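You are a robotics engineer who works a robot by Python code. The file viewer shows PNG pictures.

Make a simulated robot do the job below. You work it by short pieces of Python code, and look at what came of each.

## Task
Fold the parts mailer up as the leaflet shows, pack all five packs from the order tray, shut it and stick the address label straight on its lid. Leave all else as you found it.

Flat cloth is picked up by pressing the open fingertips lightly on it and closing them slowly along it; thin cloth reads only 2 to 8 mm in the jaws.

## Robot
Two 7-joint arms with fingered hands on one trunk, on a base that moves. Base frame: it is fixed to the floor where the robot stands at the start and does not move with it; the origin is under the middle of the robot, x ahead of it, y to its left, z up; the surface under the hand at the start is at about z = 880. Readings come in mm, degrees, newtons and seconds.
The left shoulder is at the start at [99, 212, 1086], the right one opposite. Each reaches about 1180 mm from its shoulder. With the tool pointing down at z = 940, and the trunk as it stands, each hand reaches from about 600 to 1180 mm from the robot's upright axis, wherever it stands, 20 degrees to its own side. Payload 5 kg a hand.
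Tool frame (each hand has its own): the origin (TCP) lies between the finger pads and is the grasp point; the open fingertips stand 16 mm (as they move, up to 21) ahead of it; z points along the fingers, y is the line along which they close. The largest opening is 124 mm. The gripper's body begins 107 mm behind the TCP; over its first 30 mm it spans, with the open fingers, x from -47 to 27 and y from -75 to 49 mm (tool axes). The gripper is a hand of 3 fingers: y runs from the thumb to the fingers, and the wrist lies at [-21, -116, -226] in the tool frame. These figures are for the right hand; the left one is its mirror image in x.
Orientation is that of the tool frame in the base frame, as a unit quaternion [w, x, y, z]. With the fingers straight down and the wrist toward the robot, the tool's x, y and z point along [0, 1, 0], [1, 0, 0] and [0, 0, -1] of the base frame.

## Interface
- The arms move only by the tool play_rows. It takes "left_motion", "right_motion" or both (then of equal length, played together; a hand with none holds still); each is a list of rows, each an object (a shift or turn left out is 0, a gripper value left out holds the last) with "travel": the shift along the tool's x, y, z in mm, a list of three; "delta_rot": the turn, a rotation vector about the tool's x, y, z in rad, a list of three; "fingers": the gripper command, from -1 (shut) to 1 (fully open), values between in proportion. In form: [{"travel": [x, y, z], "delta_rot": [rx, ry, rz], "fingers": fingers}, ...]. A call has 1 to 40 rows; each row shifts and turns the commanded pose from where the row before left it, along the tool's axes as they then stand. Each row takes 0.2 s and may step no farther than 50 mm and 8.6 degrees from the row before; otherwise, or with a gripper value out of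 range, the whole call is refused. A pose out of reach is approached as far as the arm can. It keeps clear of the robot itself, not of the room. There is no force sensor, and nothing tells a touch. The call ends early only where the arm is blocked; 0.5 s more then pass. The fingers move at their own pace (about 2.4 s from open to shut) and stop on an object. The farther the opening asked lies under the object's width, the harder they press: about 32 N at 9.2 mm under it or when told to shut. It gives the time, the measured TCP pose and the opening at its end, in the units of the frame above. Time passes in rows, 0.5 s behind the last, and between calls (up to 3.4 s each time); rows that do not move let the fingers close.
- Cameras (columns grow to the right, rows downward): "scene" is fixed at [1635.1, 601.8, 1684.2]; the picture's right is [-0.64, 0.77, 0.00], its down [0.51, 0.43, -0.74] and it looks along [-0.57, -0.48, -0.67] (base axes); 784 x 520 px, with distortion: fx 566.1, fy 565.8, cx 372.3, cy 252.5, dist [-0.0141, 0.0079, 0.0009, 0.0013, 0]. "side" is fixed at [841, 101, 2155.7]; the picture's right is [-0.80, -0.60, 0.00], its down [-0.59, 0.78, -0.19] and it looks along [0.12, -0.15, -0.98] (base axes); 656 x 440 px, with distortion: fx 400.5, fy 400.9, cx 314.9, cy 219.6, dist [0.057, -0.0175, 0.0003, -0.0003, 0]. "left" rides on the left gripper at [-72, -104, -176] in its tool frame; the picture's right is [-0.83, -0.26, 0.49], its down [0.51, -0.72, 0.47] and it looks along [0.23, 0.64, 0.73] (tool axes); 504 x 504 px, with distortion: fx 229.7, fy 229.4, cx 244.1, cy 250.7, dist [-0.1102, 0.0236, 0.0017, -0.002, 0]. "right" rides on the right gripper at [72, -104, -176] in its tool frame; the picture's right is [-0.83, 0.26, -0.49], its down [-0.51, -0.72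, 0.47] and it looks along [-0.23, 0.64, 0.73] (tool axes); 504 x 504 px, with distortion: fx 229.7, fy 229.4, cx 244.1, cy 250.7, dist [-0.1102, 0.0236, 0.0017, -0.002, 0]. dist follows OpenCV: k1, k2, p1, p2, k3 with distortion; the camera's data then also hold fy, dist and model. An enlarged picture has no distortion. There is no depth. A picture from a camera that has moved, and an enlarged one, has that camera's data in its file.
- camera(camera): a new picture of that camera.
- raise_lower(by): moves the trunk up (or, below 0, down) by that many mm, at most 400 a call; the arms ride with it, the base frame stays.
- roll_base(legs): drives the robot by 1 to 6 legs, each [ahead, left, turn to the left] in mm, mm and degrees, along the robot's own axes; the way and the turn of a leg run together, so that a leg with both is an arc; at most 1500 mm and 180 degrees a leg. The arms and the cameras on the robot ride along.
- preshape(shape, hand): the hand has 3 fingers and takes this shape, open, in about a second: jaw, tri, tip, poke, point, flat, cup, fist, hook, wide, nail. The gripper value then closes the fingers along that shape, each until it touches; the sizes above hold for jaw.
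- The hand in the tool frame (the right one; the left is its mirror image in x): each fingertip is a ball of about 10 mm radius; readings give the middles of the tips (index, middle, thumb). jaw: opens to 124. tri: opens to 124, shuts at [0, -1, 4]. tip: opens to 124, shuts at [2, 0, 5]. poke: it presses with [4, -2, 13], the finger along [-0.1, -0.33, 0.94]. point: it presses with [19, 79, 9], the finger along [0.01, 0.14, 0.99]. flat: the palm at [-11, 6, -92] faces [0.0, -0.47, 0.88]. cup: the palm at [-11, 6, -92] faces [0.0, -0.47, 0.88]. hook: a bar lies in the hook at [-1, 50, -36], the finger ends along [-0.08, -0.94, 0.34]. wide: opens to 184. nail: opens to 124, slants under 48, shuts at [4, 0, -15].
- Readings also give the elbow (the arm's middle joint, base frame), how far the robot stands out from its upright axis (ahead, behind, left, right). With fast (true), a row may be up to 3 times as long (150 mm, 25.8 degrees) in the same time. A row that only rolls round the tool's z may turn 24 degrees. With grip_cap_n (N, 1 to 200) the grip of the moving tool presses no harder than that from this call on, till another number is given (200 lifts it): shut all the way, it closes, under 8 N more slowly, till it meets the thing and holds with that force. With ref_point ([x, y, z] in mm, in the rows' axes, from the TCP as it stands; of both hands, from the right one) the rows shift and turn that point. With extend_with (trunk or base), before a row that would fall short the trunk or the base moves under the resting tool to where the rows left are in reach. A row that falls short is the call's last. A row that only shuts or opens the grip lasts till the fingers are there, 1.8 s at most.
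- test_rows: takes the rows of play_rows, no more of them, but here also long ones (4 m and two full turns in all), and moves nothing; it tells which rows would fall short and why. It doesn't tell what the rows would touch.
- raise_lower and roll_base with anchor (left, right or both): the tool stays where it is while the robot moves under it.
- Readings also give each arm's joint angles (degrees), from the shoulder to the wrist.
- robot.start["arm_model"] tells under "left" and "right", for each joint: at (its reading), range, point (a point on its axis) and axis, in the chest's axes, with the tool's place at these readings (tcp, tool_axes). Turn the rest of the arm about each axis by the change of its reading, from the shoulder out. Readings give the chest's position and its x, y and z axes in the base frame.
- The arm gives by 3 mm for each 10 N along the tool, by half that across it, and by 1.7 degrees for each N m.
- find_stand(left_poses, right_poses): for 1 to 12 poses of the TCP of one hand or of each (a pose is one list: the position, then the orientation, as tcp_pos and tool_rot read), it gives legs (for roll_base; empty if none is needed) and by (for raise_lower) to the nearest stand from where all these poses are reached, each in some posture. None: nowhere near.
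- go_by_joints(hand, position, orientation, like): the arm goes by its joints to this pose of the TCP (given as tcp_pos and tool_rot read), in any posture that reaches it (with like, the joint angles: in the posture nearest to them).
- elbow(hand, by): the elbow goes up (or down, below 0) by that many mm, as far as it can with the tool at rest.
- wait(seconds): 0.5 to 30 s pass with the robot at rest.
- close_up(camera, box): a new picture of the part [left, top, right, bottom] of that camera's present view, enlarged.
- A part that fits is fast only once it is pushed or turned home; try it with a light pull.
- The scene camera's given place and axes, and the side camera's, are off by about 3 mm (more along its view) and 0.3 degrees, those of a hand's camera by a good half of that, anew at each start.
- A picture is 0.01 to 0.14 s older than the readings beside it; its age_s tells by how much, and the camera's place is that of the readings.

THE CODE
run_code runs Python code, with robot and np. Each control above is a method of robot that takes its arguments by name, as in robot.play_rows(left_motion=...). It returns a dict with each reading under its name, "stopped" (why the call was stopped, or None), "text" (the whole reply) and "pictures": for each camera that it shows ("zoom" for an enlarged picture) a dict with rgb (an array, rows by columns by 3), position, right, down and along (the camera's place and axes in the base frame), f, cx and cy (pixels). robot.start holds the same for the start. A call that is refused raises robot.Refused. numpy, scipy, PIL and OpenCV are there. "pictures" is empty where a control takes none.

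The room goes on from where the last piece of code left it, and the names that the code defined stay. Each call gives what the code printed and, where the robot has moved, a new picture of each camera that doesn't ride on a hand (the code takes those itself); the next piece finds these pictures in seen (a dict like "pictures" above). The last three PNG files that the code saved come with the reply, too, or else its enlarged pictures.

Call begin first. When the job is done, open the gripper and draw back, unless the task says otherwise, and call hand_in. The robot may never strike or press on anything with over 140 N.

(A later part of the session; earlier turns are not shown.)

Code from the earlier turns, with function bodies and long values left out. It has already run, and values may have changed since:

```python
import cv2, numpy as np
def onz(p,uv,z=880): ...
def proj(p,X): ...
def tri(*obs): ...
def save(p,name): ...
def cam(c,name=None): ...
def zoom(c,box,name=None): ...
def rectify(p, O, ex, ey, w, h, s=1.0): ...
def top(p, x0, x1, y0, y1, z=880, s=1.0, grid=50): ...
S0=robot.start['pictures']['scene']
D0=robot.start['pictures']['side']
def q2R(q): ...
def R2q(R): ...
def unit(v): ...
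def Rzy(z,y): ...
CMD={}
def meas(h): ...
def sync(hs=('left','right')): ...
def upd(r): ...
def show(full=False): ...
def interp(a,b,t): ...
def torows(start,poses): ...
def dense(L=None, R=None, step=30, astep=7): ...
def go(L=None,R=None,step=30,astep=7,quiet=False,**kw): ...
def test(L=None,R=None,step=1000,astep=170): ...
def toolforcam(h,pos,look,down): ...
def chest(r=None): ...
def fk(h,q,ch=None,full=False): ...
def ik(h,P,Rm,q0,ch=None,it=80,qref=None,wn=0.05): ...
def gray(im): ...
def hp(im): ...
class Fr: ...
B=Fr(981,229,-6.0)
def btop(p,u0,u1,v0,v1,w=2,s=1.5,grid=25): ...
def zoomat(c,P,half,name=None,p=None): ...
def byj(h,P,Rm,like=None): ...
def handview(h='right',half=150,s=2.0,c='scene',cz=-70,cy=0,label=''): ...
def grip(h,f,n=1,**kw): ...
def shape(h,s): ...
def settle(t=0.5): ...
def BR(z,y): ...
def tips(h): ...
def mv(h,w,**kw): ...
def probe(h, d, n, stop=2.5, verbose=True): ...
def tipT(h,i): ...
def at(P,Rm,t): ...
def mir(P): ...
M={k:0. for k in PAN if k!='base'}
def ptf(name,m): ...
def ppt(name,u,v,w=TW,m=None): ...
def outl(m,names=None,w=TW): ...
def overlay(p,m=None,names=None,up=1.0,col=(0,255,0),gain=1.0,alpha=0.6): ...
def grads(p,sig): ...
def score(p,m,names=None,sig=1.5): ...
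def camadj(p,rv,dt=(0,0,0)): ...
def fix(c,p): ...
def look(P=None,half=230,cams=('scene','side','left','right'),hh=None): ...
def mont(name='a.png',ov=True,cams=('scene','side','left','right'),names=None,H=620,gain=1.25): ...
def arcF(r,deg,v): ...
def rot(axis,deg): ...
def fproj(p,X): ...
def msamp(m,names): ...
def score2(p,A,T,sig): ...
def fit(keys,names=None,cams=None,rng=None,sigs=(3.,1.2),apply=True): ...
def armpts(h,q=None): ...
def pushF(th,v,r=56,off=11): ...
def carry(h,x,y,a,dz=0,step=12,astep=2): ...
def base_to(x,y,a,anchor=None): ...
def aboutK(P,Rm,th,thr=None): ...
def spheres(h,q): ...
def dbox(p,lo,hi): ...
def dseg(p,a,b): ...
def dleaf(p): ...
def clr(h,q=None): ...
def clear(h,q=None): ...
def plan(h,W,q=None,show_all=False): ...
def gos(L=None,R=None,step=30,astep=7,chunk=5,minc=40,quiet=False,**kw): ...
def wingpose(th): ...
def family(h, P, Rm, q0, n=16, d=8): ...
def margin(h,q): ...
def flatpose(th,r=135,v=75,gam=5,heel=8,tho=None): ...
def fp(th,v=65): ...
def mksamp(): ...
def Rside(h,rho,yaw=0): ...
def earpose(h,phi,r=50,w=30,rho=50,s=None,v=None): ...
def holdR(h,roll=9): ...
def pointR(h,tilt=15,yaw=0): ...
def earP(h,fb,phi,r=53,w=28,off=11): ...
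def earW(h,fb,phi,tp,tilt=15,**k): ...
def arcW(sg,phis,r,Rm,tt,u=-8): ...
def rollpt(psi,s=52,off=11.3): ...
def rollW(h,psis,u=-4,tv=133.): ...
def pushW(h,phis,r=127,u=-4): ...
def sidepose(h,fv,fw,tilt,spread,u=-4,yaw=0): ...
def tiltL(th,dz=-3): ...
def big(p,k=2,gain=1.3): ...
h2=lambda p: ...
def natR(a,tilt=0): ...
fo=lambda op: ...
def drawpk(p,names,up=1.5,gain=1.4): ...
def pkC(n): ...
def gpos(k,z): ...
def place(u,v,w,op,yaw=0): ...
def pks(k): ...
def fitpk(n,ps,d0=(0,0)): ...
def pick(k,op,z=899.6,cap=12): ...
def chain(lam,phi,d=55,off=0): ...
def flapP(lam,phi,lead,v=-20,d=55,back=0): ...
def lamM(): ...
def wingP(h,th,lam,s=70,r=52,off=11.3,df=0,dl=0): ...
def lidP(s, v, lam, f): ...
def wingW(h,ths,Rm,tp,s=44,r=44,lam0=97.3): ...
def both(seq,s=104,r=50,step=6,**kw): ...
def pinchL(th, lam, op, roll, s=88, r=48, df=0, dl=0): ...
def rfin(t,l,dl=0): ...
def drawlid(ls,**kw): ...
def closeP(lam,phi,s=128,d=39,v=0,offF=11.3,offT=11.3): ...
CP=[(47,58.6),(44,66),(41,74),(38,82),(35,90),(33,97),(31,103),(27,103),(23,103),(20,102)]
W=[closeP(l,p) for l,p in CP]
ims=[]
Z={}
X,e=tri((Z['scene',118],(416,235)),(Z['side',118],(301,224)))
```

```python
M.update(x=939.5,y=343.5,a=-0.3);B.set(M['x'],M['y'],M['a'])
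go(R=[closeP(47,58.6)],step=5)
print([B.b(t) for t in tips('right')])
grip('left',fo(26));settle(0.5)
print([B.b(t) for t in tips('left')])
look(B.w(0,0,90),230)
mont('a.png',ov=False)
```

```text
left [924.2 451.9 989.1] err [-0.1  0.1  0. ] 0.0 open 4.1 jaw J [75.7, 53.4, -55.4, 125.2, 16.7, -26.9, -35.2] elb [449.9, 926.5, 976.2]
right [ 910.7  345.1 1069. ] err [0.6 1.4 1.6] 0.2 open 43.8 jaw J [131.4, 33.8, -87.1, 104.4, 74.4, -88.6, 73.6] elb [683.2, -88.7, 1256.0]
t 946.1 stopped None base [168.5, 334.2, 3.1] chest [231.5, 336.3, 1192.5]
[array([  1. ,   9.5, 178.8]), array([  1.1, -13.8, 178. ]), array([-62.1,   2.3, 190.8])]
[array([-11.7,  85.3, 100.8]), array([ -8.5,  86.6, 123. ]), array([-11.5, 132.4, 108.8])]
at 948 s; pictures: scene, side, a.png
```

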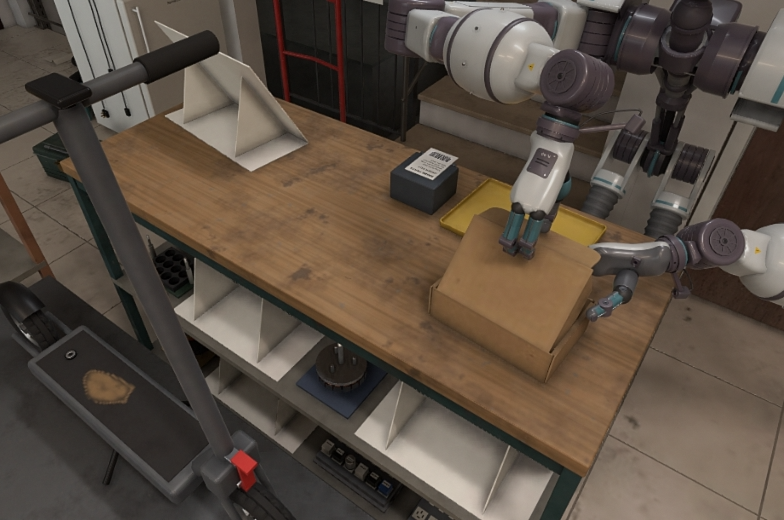

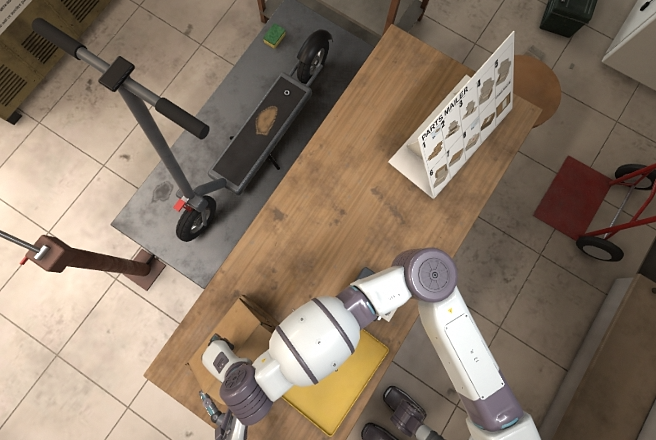

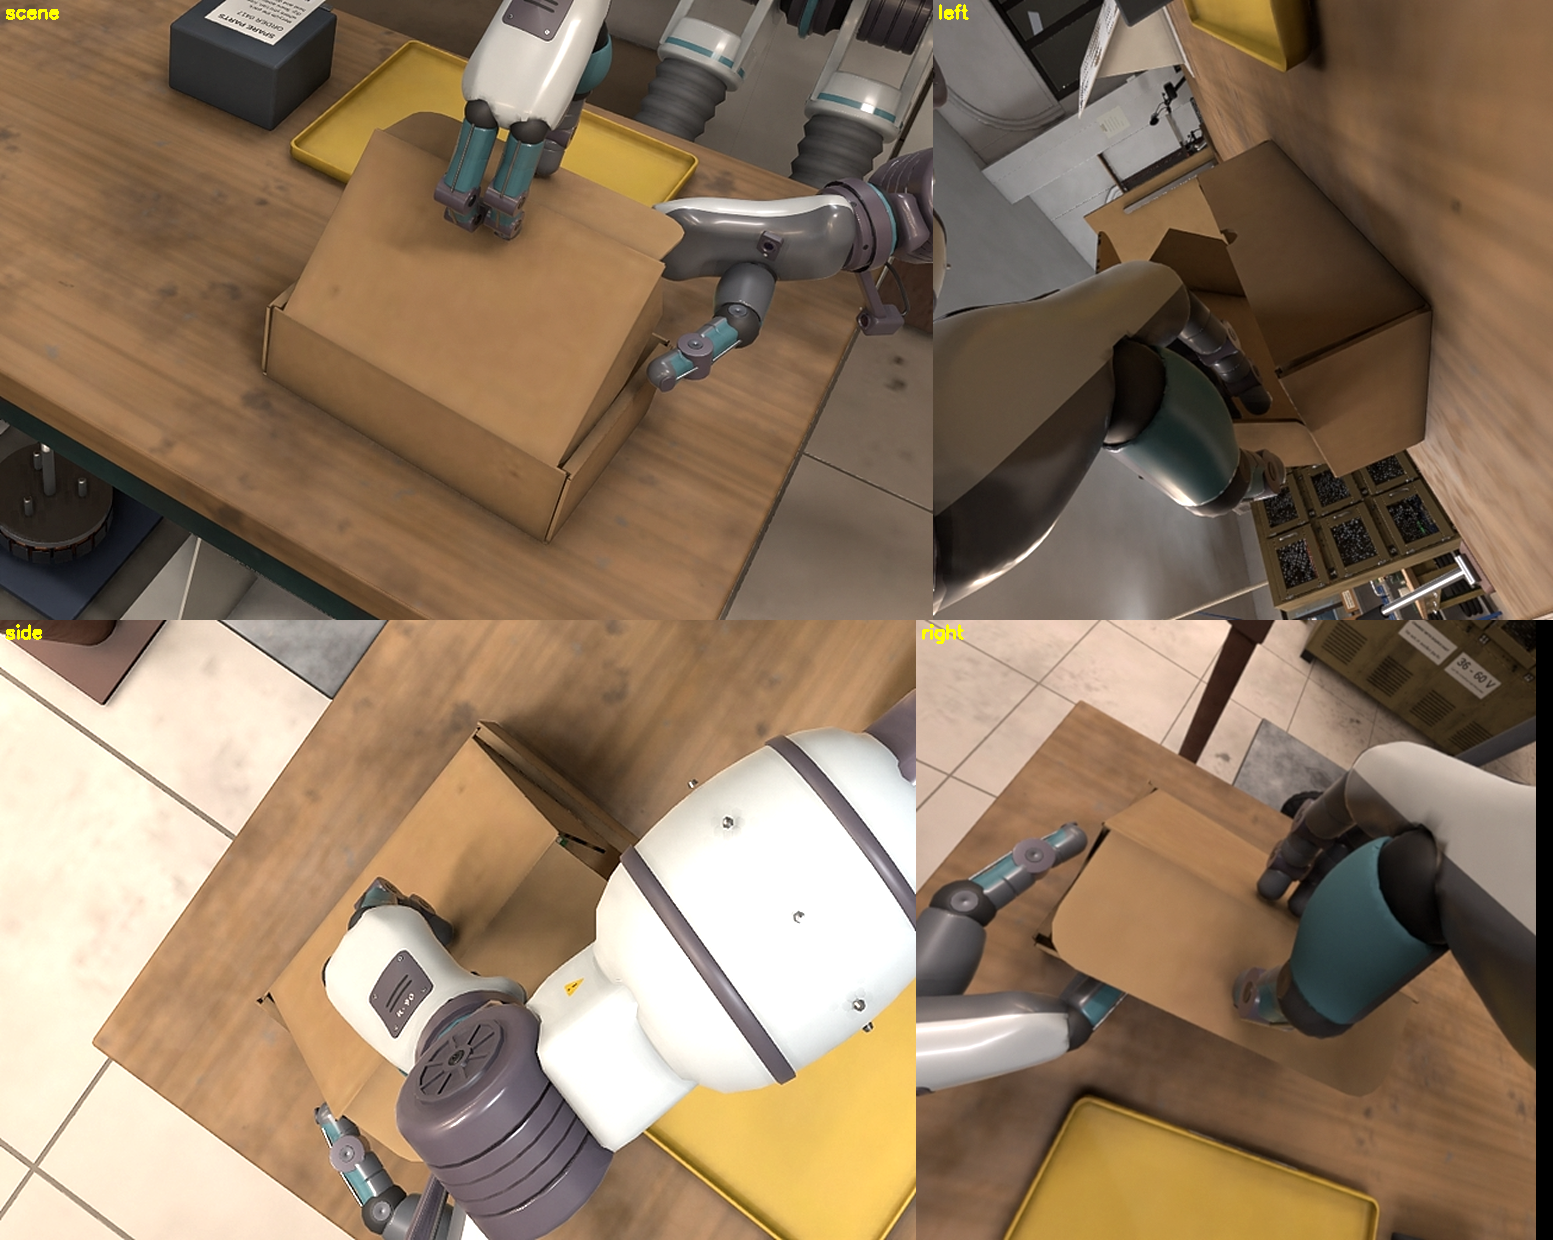

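```python
P,Rm=CMD['left']
W=[(P+B.d(-25,0,3),Rm),(P+B.d(-78,0,6),Rm),(P+B.d(-90,40,8),Rm),(P+B.d(-90,130,12),Rm)]
plan('left',W)
gos(L=W[:2],step=14)
print([B.b(t) for t in tips('left')])
look(B.w(0,0,90),230)
mont('a.png',ov=False)
```

```text
plan left err 0.0 endq [ 58.6  76.3 -41.3 133.9  11.5 -12.3 -23.1] elbow [ 301.2 1011.6 1073.8] {'table': (44, 'cam'), 'tray': (125, 'wrist')}
left [845.1 453.6 994. ] err [-1.2  1.4 -1.1] 0.0 open 22.7 jaw J [68.2, 57.7, -50.8, 136.2, 11.5, -31.6, -31.3] elb [404.4, 946.6, 971.7]
right [ 910.3  344.2 1067.7] err [0.2 0.5 0.3] 0.1 open 43.3 jaw J [131.4, 33.8, -87.1, 104.4, 74.4, -88.6, 73.6] elb [683.0, -90.6, 1257.9]
t 950.2 stopped None base [168.4, 334.2, 3.1] chest [231.7, 337.9, 1191.3]
left {'table': (46, 'cam'), 'tray': (129, 'wrist')}
[array([-90.8,  86.7, 105.7]), array([-87.6,  88. , 127.9]), array([-90.7, 133.8, 113.7])]
at 950 s; pictures: scene, side, a.png
```

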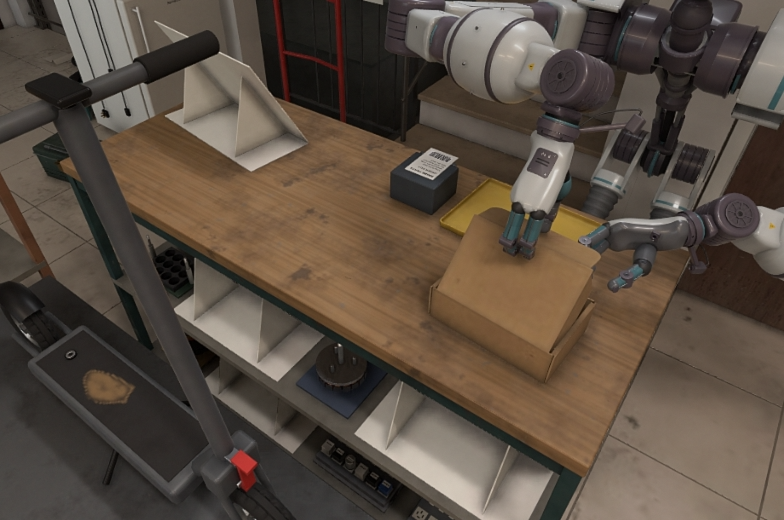

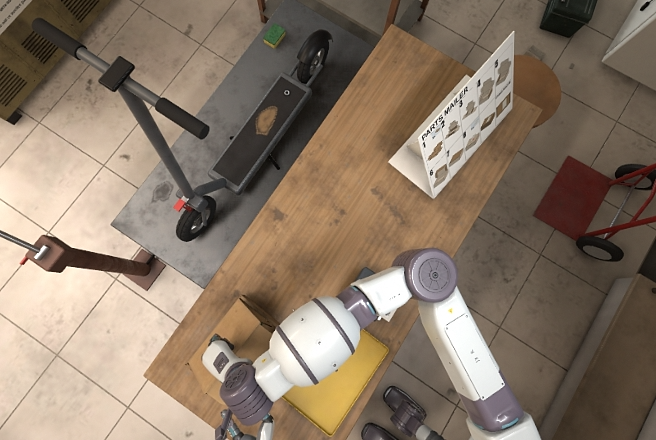

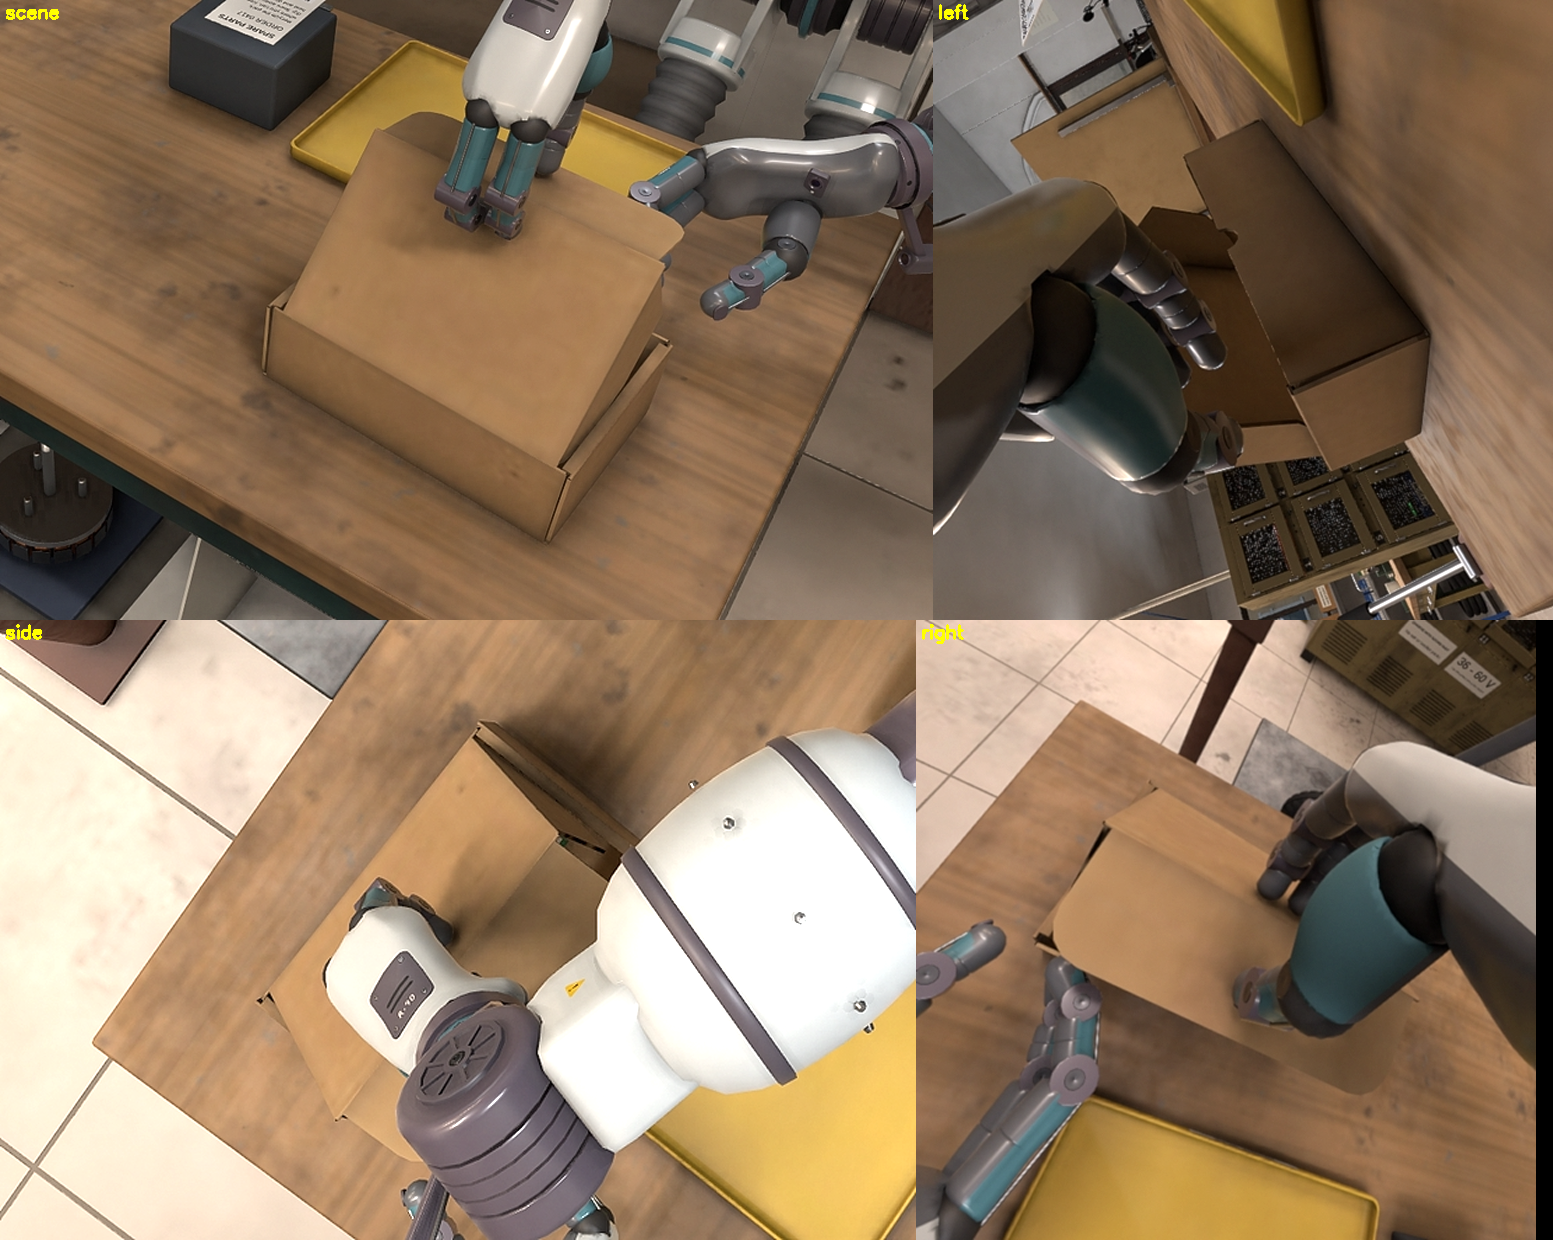

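```python
P,Rm=CMD['left']
Rb=rot([0,0,1],4.3)@holdR('left',0)
print(np.round([B.b(B.w(98,0,62)+Rb@np.array(t)) for t in([-9,59,4.5],[16,60,5],[0,-60,2])],1))
Rb2=rot([0,0,1],-4.3)@holdR('left',0)
print(np.round([B.b(B.w(98,0,62)+Rb2@np.array(t)) for t in([-9,59,4.5],[16,60,5],[0,-60,2])],1))
W=[(P+B.d(-12,40,2),Rm),(P+B.d(-12,120,10),Rm),(B.w(0,250,220),holdR('left',40)),(B.w(128,170,220),Rb,fo(100)),(B.w(128,0,180),Rb),(B.w(120,0,62),Rb)]
plan('left',W)
```

```text
[[ 93.4 -59.5  57.5]
 [118.5 -58.6  57. ]
 [ 93.5  59.8  60. ]]
[[ 84.6 -58.2  57.5]
 [109.5 -61.   57. ]
 [102.5  59.8  60. ]]
plan left err 0.0 endq [115.3  18.3 -79.4  58.  109.8 -71.1 -53.9] elbow [ 695.1  690.  1139.7] {'table': (50, 'cam'), 'tray': (142, 'wrist')}
at 950 s; pictures: none, as the robot has not moved
```

```python
gos(L=W[:5],step=30)
look(B.w(0,0,90),260)
mont('a.png',ov=False)
```

```text
left [1067.2  340.6 1056.5] err [-0.3 -2.2 -3.5] 0.2 open 99.2 jaw J [119.9, 15.4, -70.2, 53.9, 106.1, -81.3, -50.8] elb [701.9, 666.2, 1178.1]
right [ 910.3  344.2 1067.8] err [0.2 0.5 0.4] 0.1 open 43.7 jaw J [131.7, 33.8, -86.9, 104.4, 74.6, -88.9, 73.5] elb [681.8, -87.1, 1254.4]
t 959.0 stopped None base [168.5, 334.2, 3.1] chest [234.0, 337.0, 1188.2]
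left {}
at 959 s; pictures: scene, side, a.png
```

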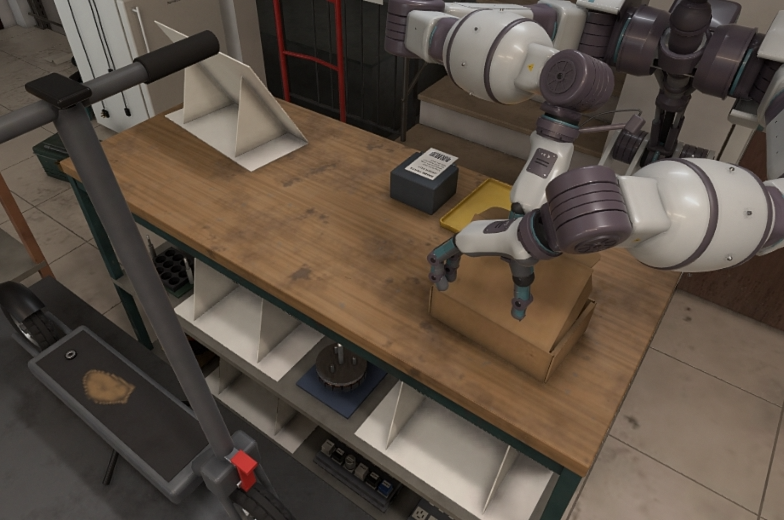

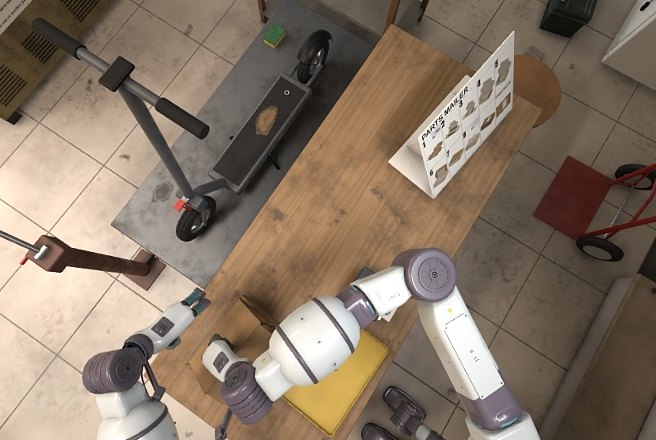

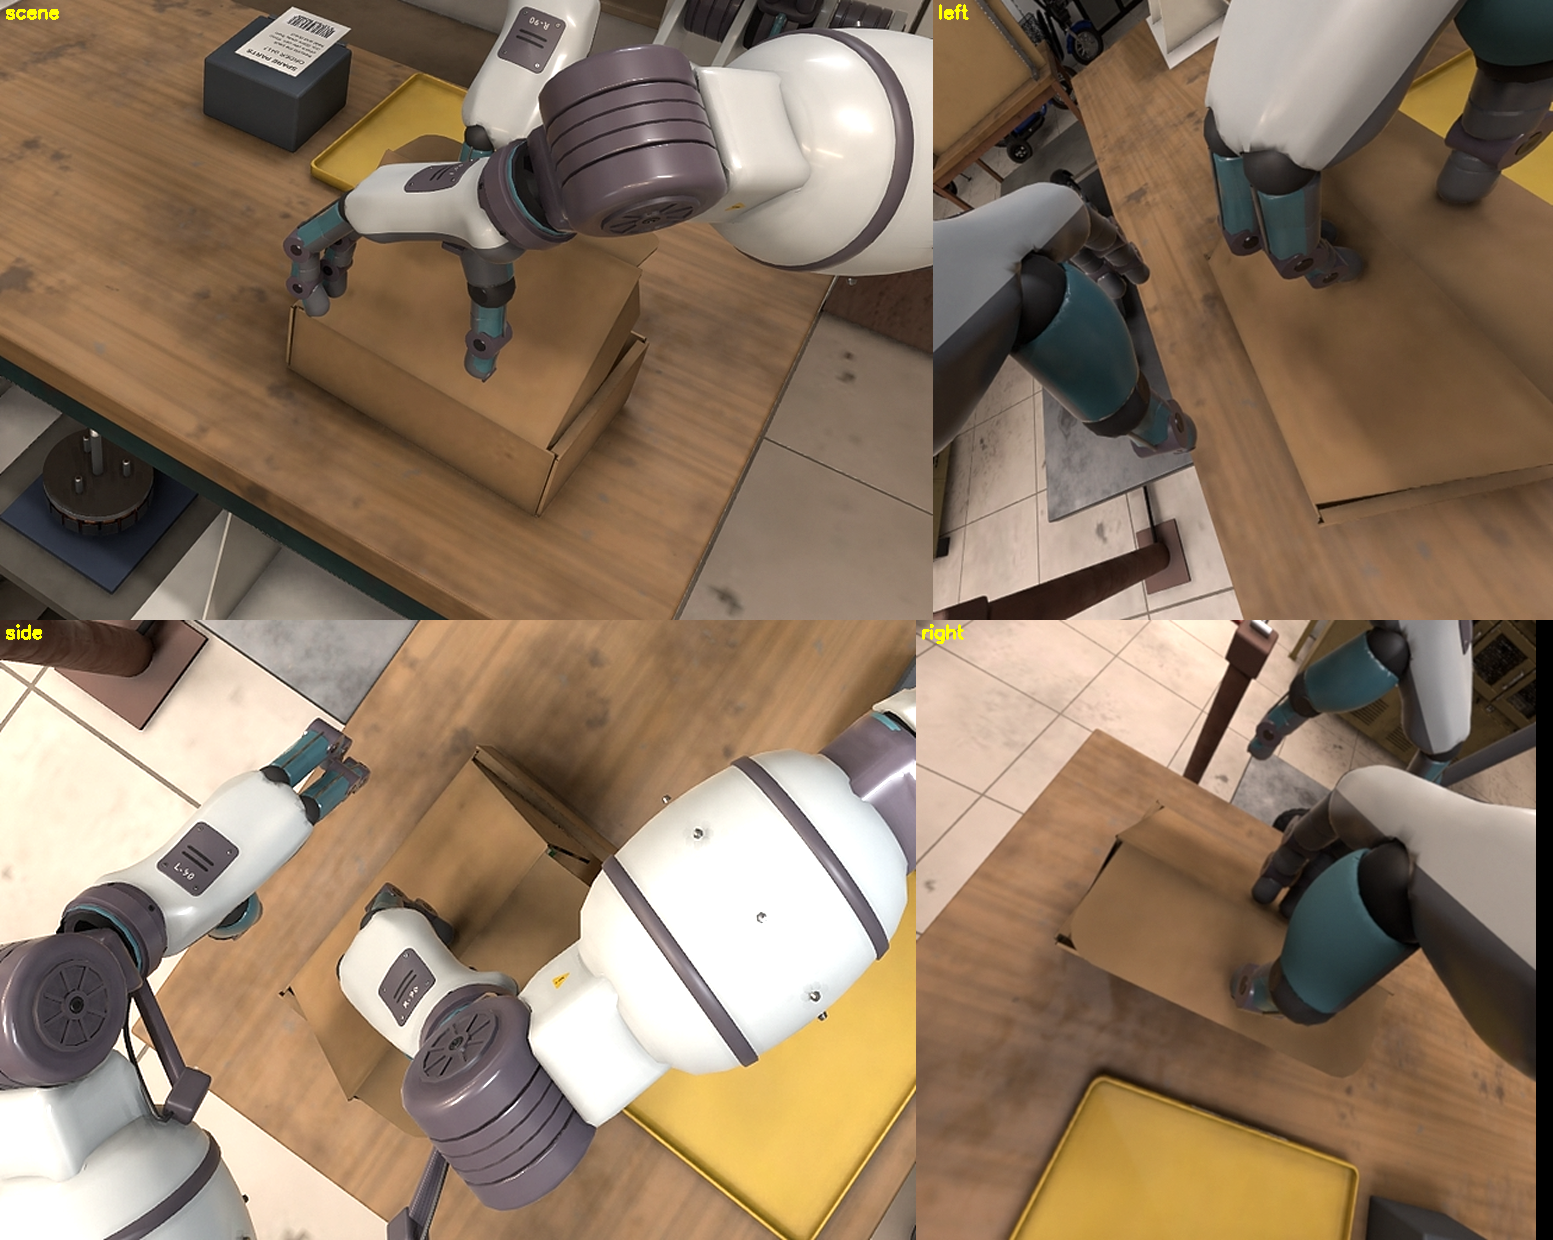

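```python
gos(L=[(B.w(120,0,62),Rb)],step=25,quiet=True)
go(L=[(B.w(99,0,62),Rb)],step=6)
print([B.b(t) for t in tips('left')])
look(B.w(20,0,90),200)
mont('a.png',ov=False)
```

```text
left [1040.6  340.8  940.1] err [ 2.1 -2.2 -1.9] 0.2 open 99.2 jaw J [110.9, 19.9, -71.8, 63.9, 102.4, -73.7, -49.7] elb [685.8, 702.6, 1110.3]
right [ 910.3  344.3 1068.3] err [0.2 0.6 0.9] 0.1 open 42.5 jaw J [131.4, 33.8, -87.0, 104.4, 74.4, -88.7, 73.6] elb [684.9, -89.3, 1258.4]
t 961.7 stopped None base [168.5, 334.2, 3.1] chest [233.4, 337.4, 1191.8]
[array([ 97.1, -61.5,  55.3]), array([121.3, -60.6,  54.3]), array([96.2, 59.1, 57. ])]
at 962 s; pictures: scene, side, a.png
```

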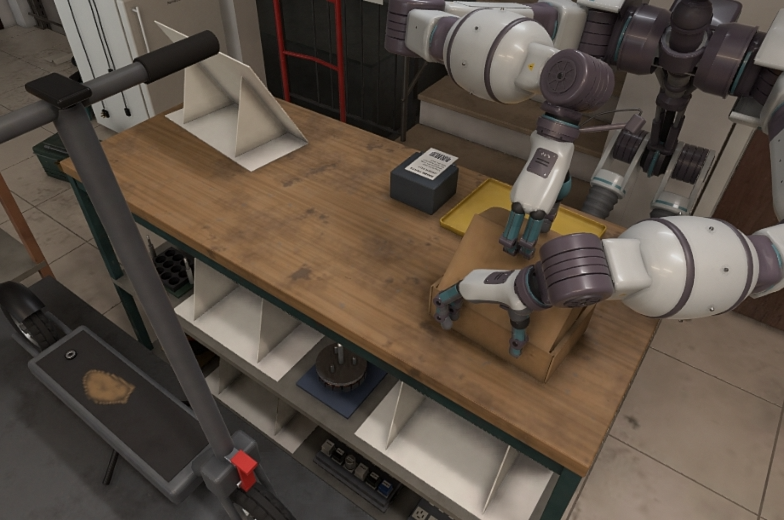

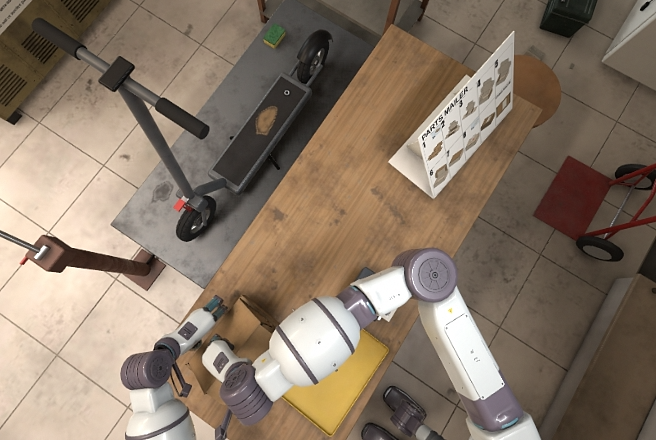

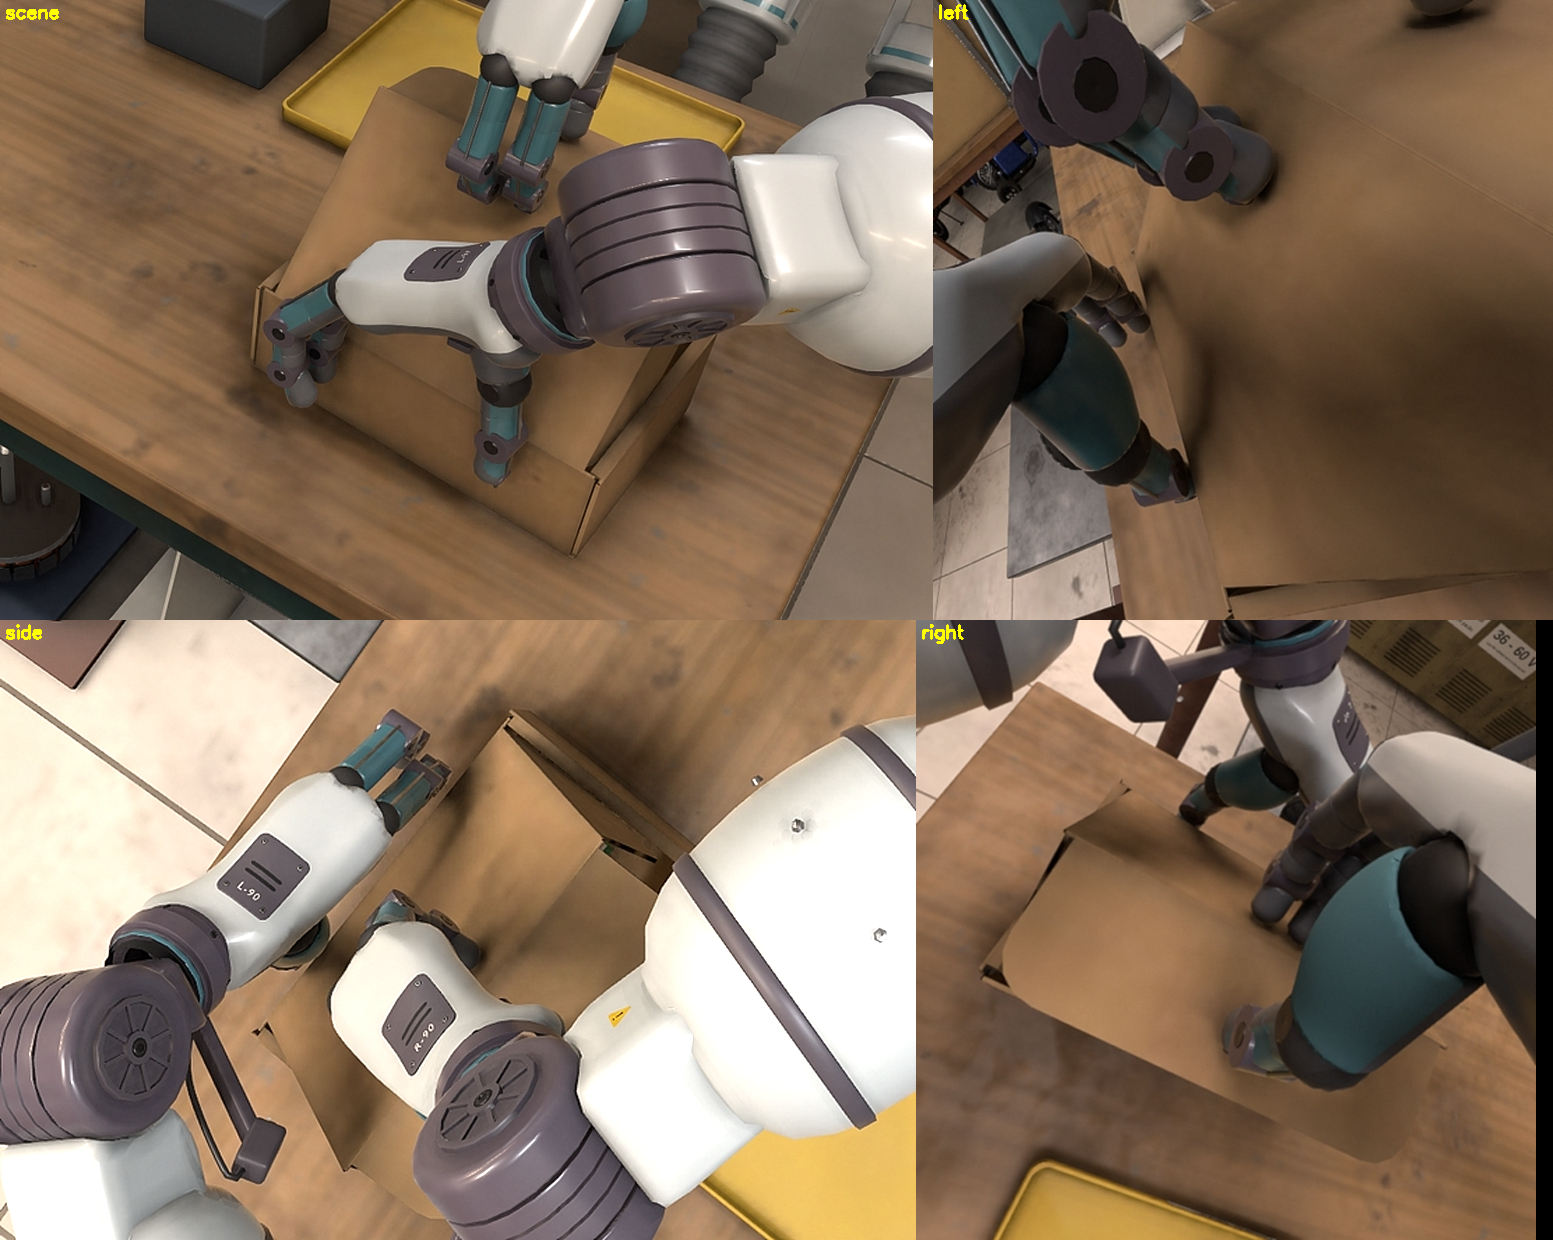

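```python
go(L=[(B.w(95.5,0,62),Rb)],step=4,quiet=True)
for l,p in CP[1:5]:
    go(R=[closeP(l,p)],step=5,astep=3,quiet=True)
settle(0.5);show()
print([B.b(t) for t in tips('right')],[B.b(t) for t in tips('left')])
look(B.w(-20,0,100),200)
M0=dict(M)
M.update(lid=180-M['K']-35,flap=90)
fit(['lid','flap'],cams=['scene','side','right'],rng={'lid':(48,64),'flap':(75,100)});print(lamM())
mont('a.png',ov=False);mont('b.png')
```

```text
left [1037.5  340.5  940.4] err [ 2.5 -2.5 -1.6] 0.2 open 98.7 jaw J [111.6, 20.4, -73.1, 64.6, 103.5, -73.0, -49.4] elb [687.3, 705.4, 1113.7]
right [ 892.9  342.8 1034.4] err [ 0.6 -0.9  2.7] 0.5 open 41.3 jaw J [129.1, 37.5, -95.4, 125.7, 36.2, -89.0, 94.0] elb [671.3, -119.9, 1231.5]
t 967.2 stopped None base [168.5, 334.2, 3.1] chest [233.1, 336.3, 1190.3]
[array([-16.7,   7.8, 160.9]), array([-17.2, -16.8, 161.9]), array([-73.9,  -1.3, 140.1])] [array([ 94.1, -62.7,  55.4]), array([118.1, -60.9,  54.7]), array([94.2, 58.2, 58.2])]
fit {'lid': 57.0, 'flap': 77.4} 2327
35.33986382244971
at 967 s; pictures: scene, side, a.png, b.png
```

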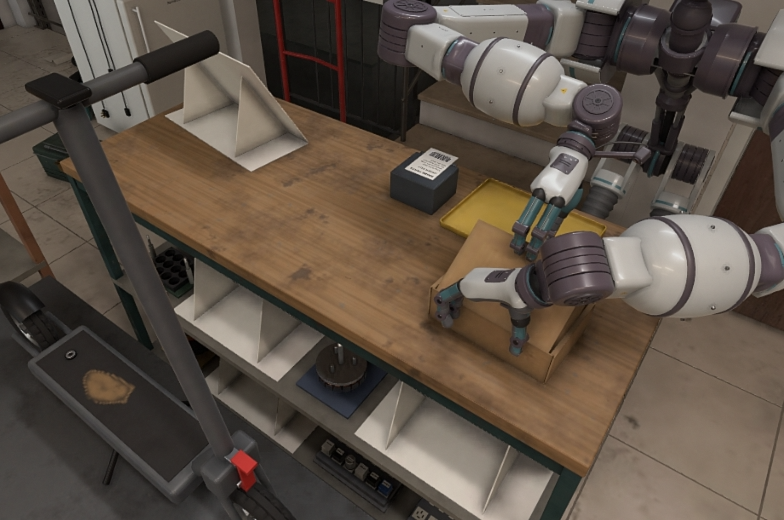

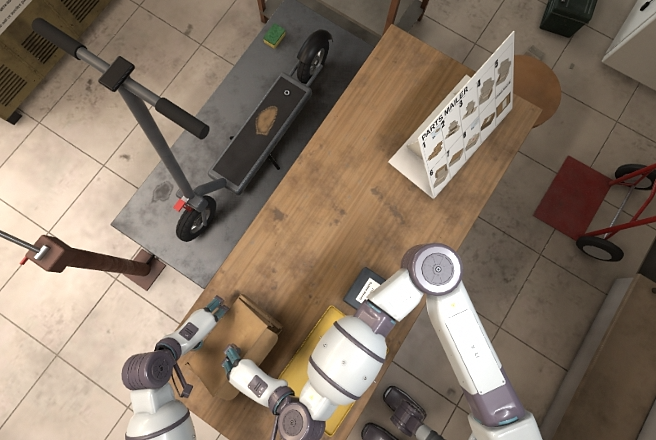

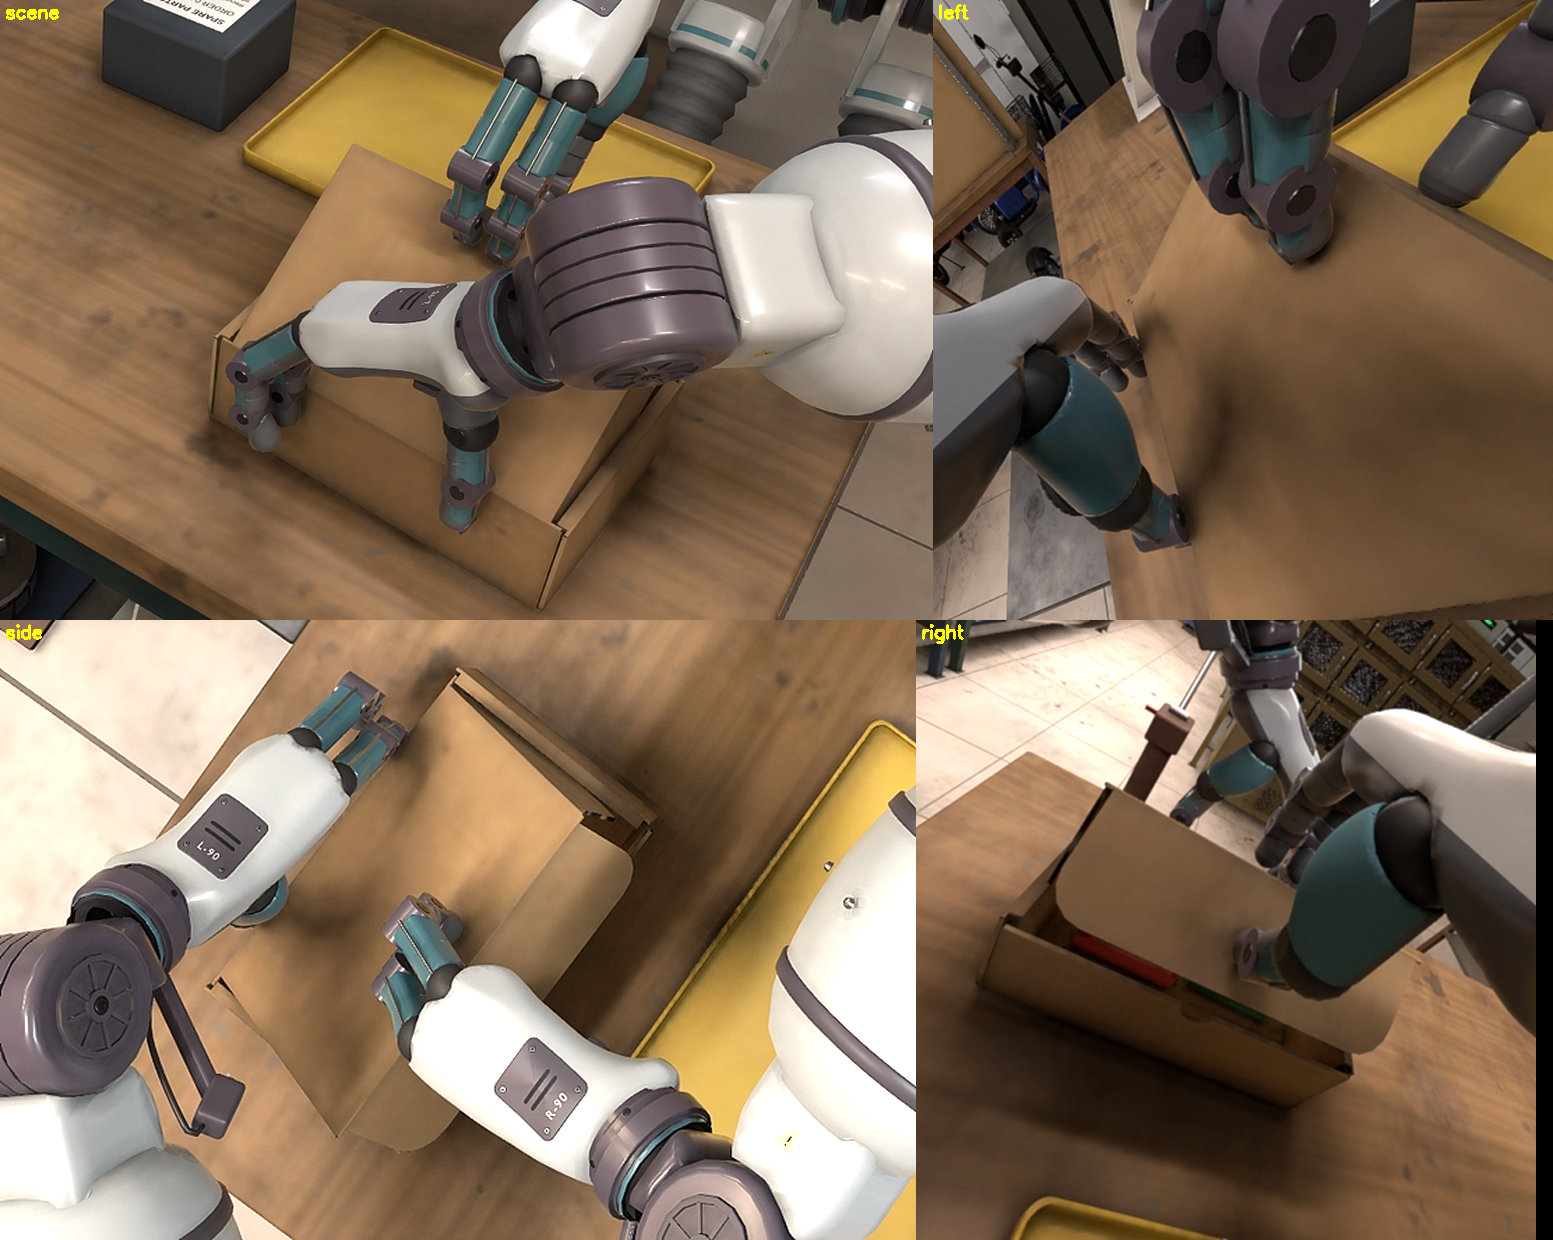

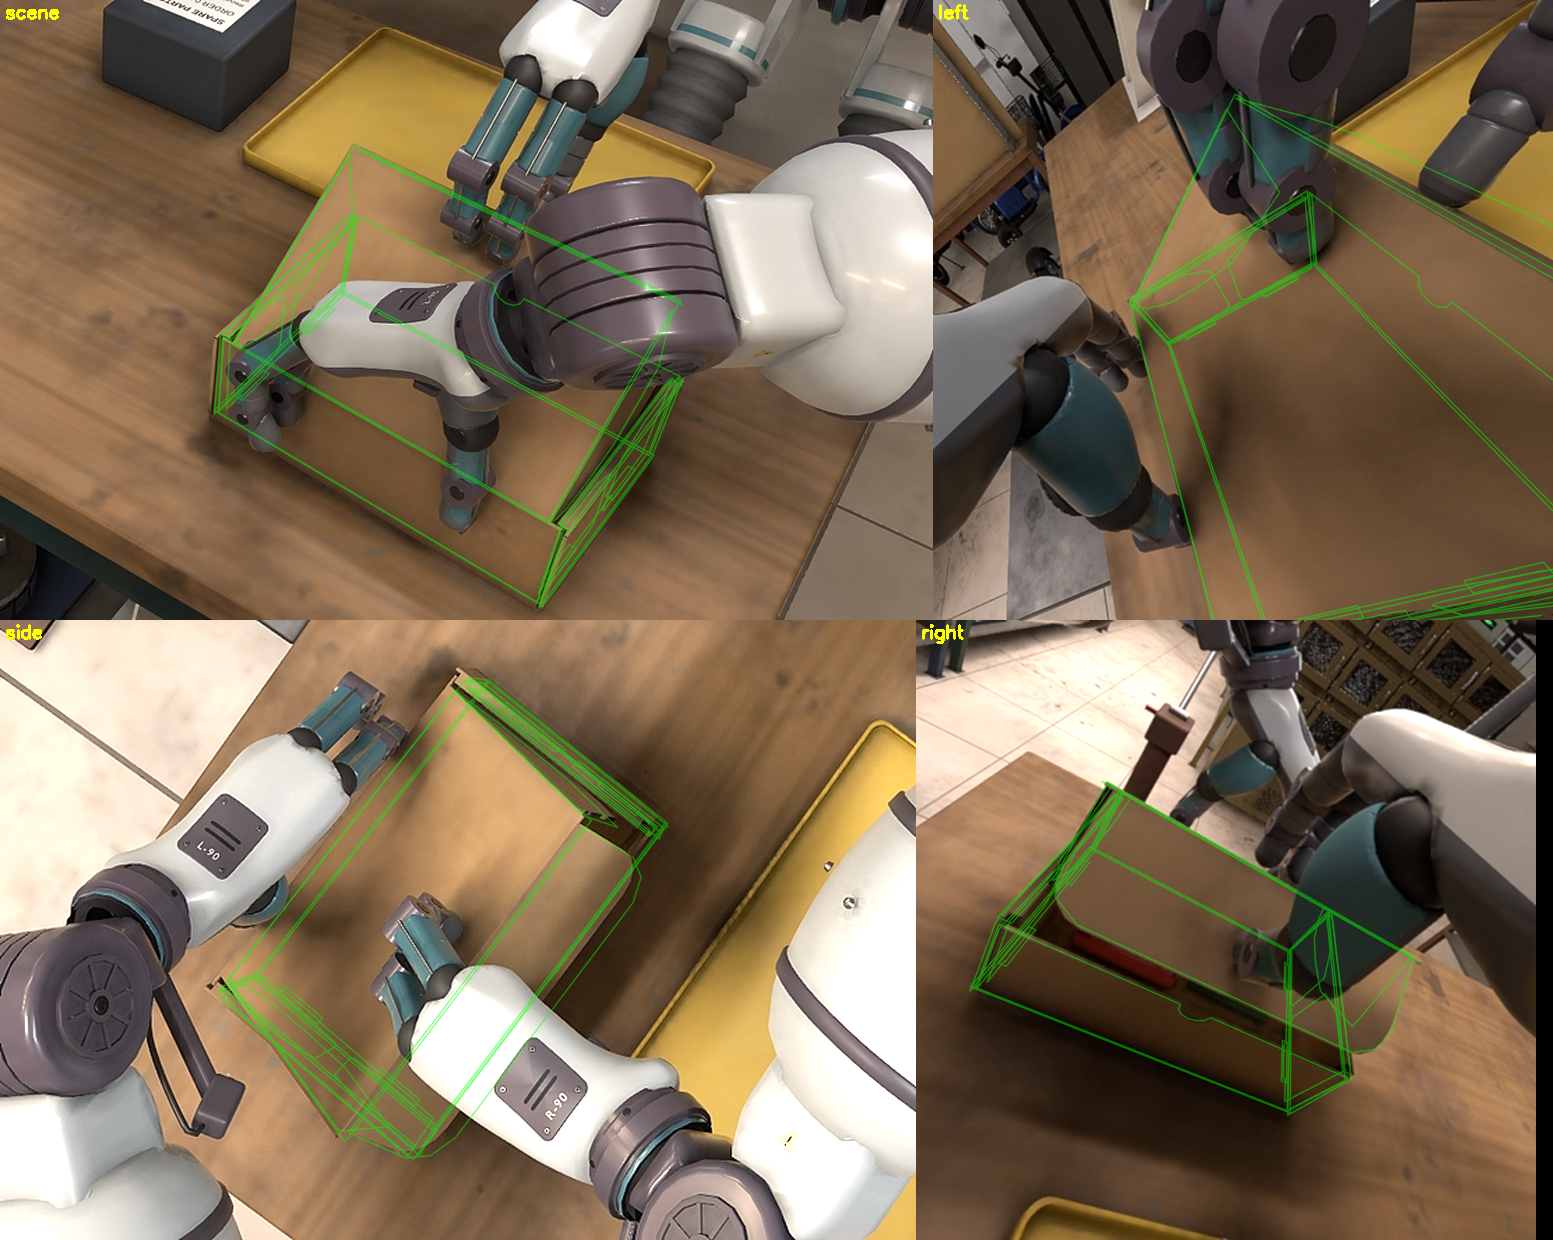

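```python
for l,p in [(34,88),(33,94),(31.5,100)]:
    go(R=[closeP(l,p,offT=4.5)],step=4,astep=3,quiet=True)
settle(0.5);show()
print([B.b(t) for t in tips('right')],[B.b(t) for t in tips('left')])
look(B.w(-50,0,100),170)
M.update(lid=180-M['K']-31.5,flap=100)
M1=dict(M)
fit(['x','y','a','lid','flap'],cams=['side','right'],rng={'lid':(55,66),'flap':(85,108)});print(lamM())
mont('a.png',ov=False,cams=('side','right'),H=760);mont('b.png',cams=('side','right'),H=760)
M2=dict(M);M.update(x=M1['x'],y=M1['y'],a=M1['a']);B.set(M['x'],M['y'],M['a'])
```

```text
left [1037.8  341.   940.8] err [ 2.8 -2.  -1.2] 0.2 open 99.2 jaw J [112.2, 20.5, -72.9, 64.7, 103.6, -73.3, -49.0] elb [687.4, 707.6, 1107.2]
right [ 891.8  342.7 1022.1] err [-1.1 -1.   2.5] 0.5 open 32.5 jaw J [127.8, 36.8, -102.9, 130.8, 14.5, -93.7, 101.5] elb [676.9, -112.6, 1208.8]
t 970.5 stopped None base [168.5, 334.2, 3.1] chest [234.0, 337.5, 1185.5]
[array([-25.6,   6.9, 152.9]), array([-24.8, -17.3, 154. ]), array([-64.4,  -1.2, 126. ])] [array([ 96.2, -60.1,  55. ]), array([118.8, -59.9,  55.9]), array([94.7, 57. , 57.6])]
fit {'x': 947.2, 'y': 344.8, 'a': 0.8, 'lid': 63.2, 'flap': 93.7} 1509
29.056456103565594
at 970 s; pictures: scene, side, a.png, b.png
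```

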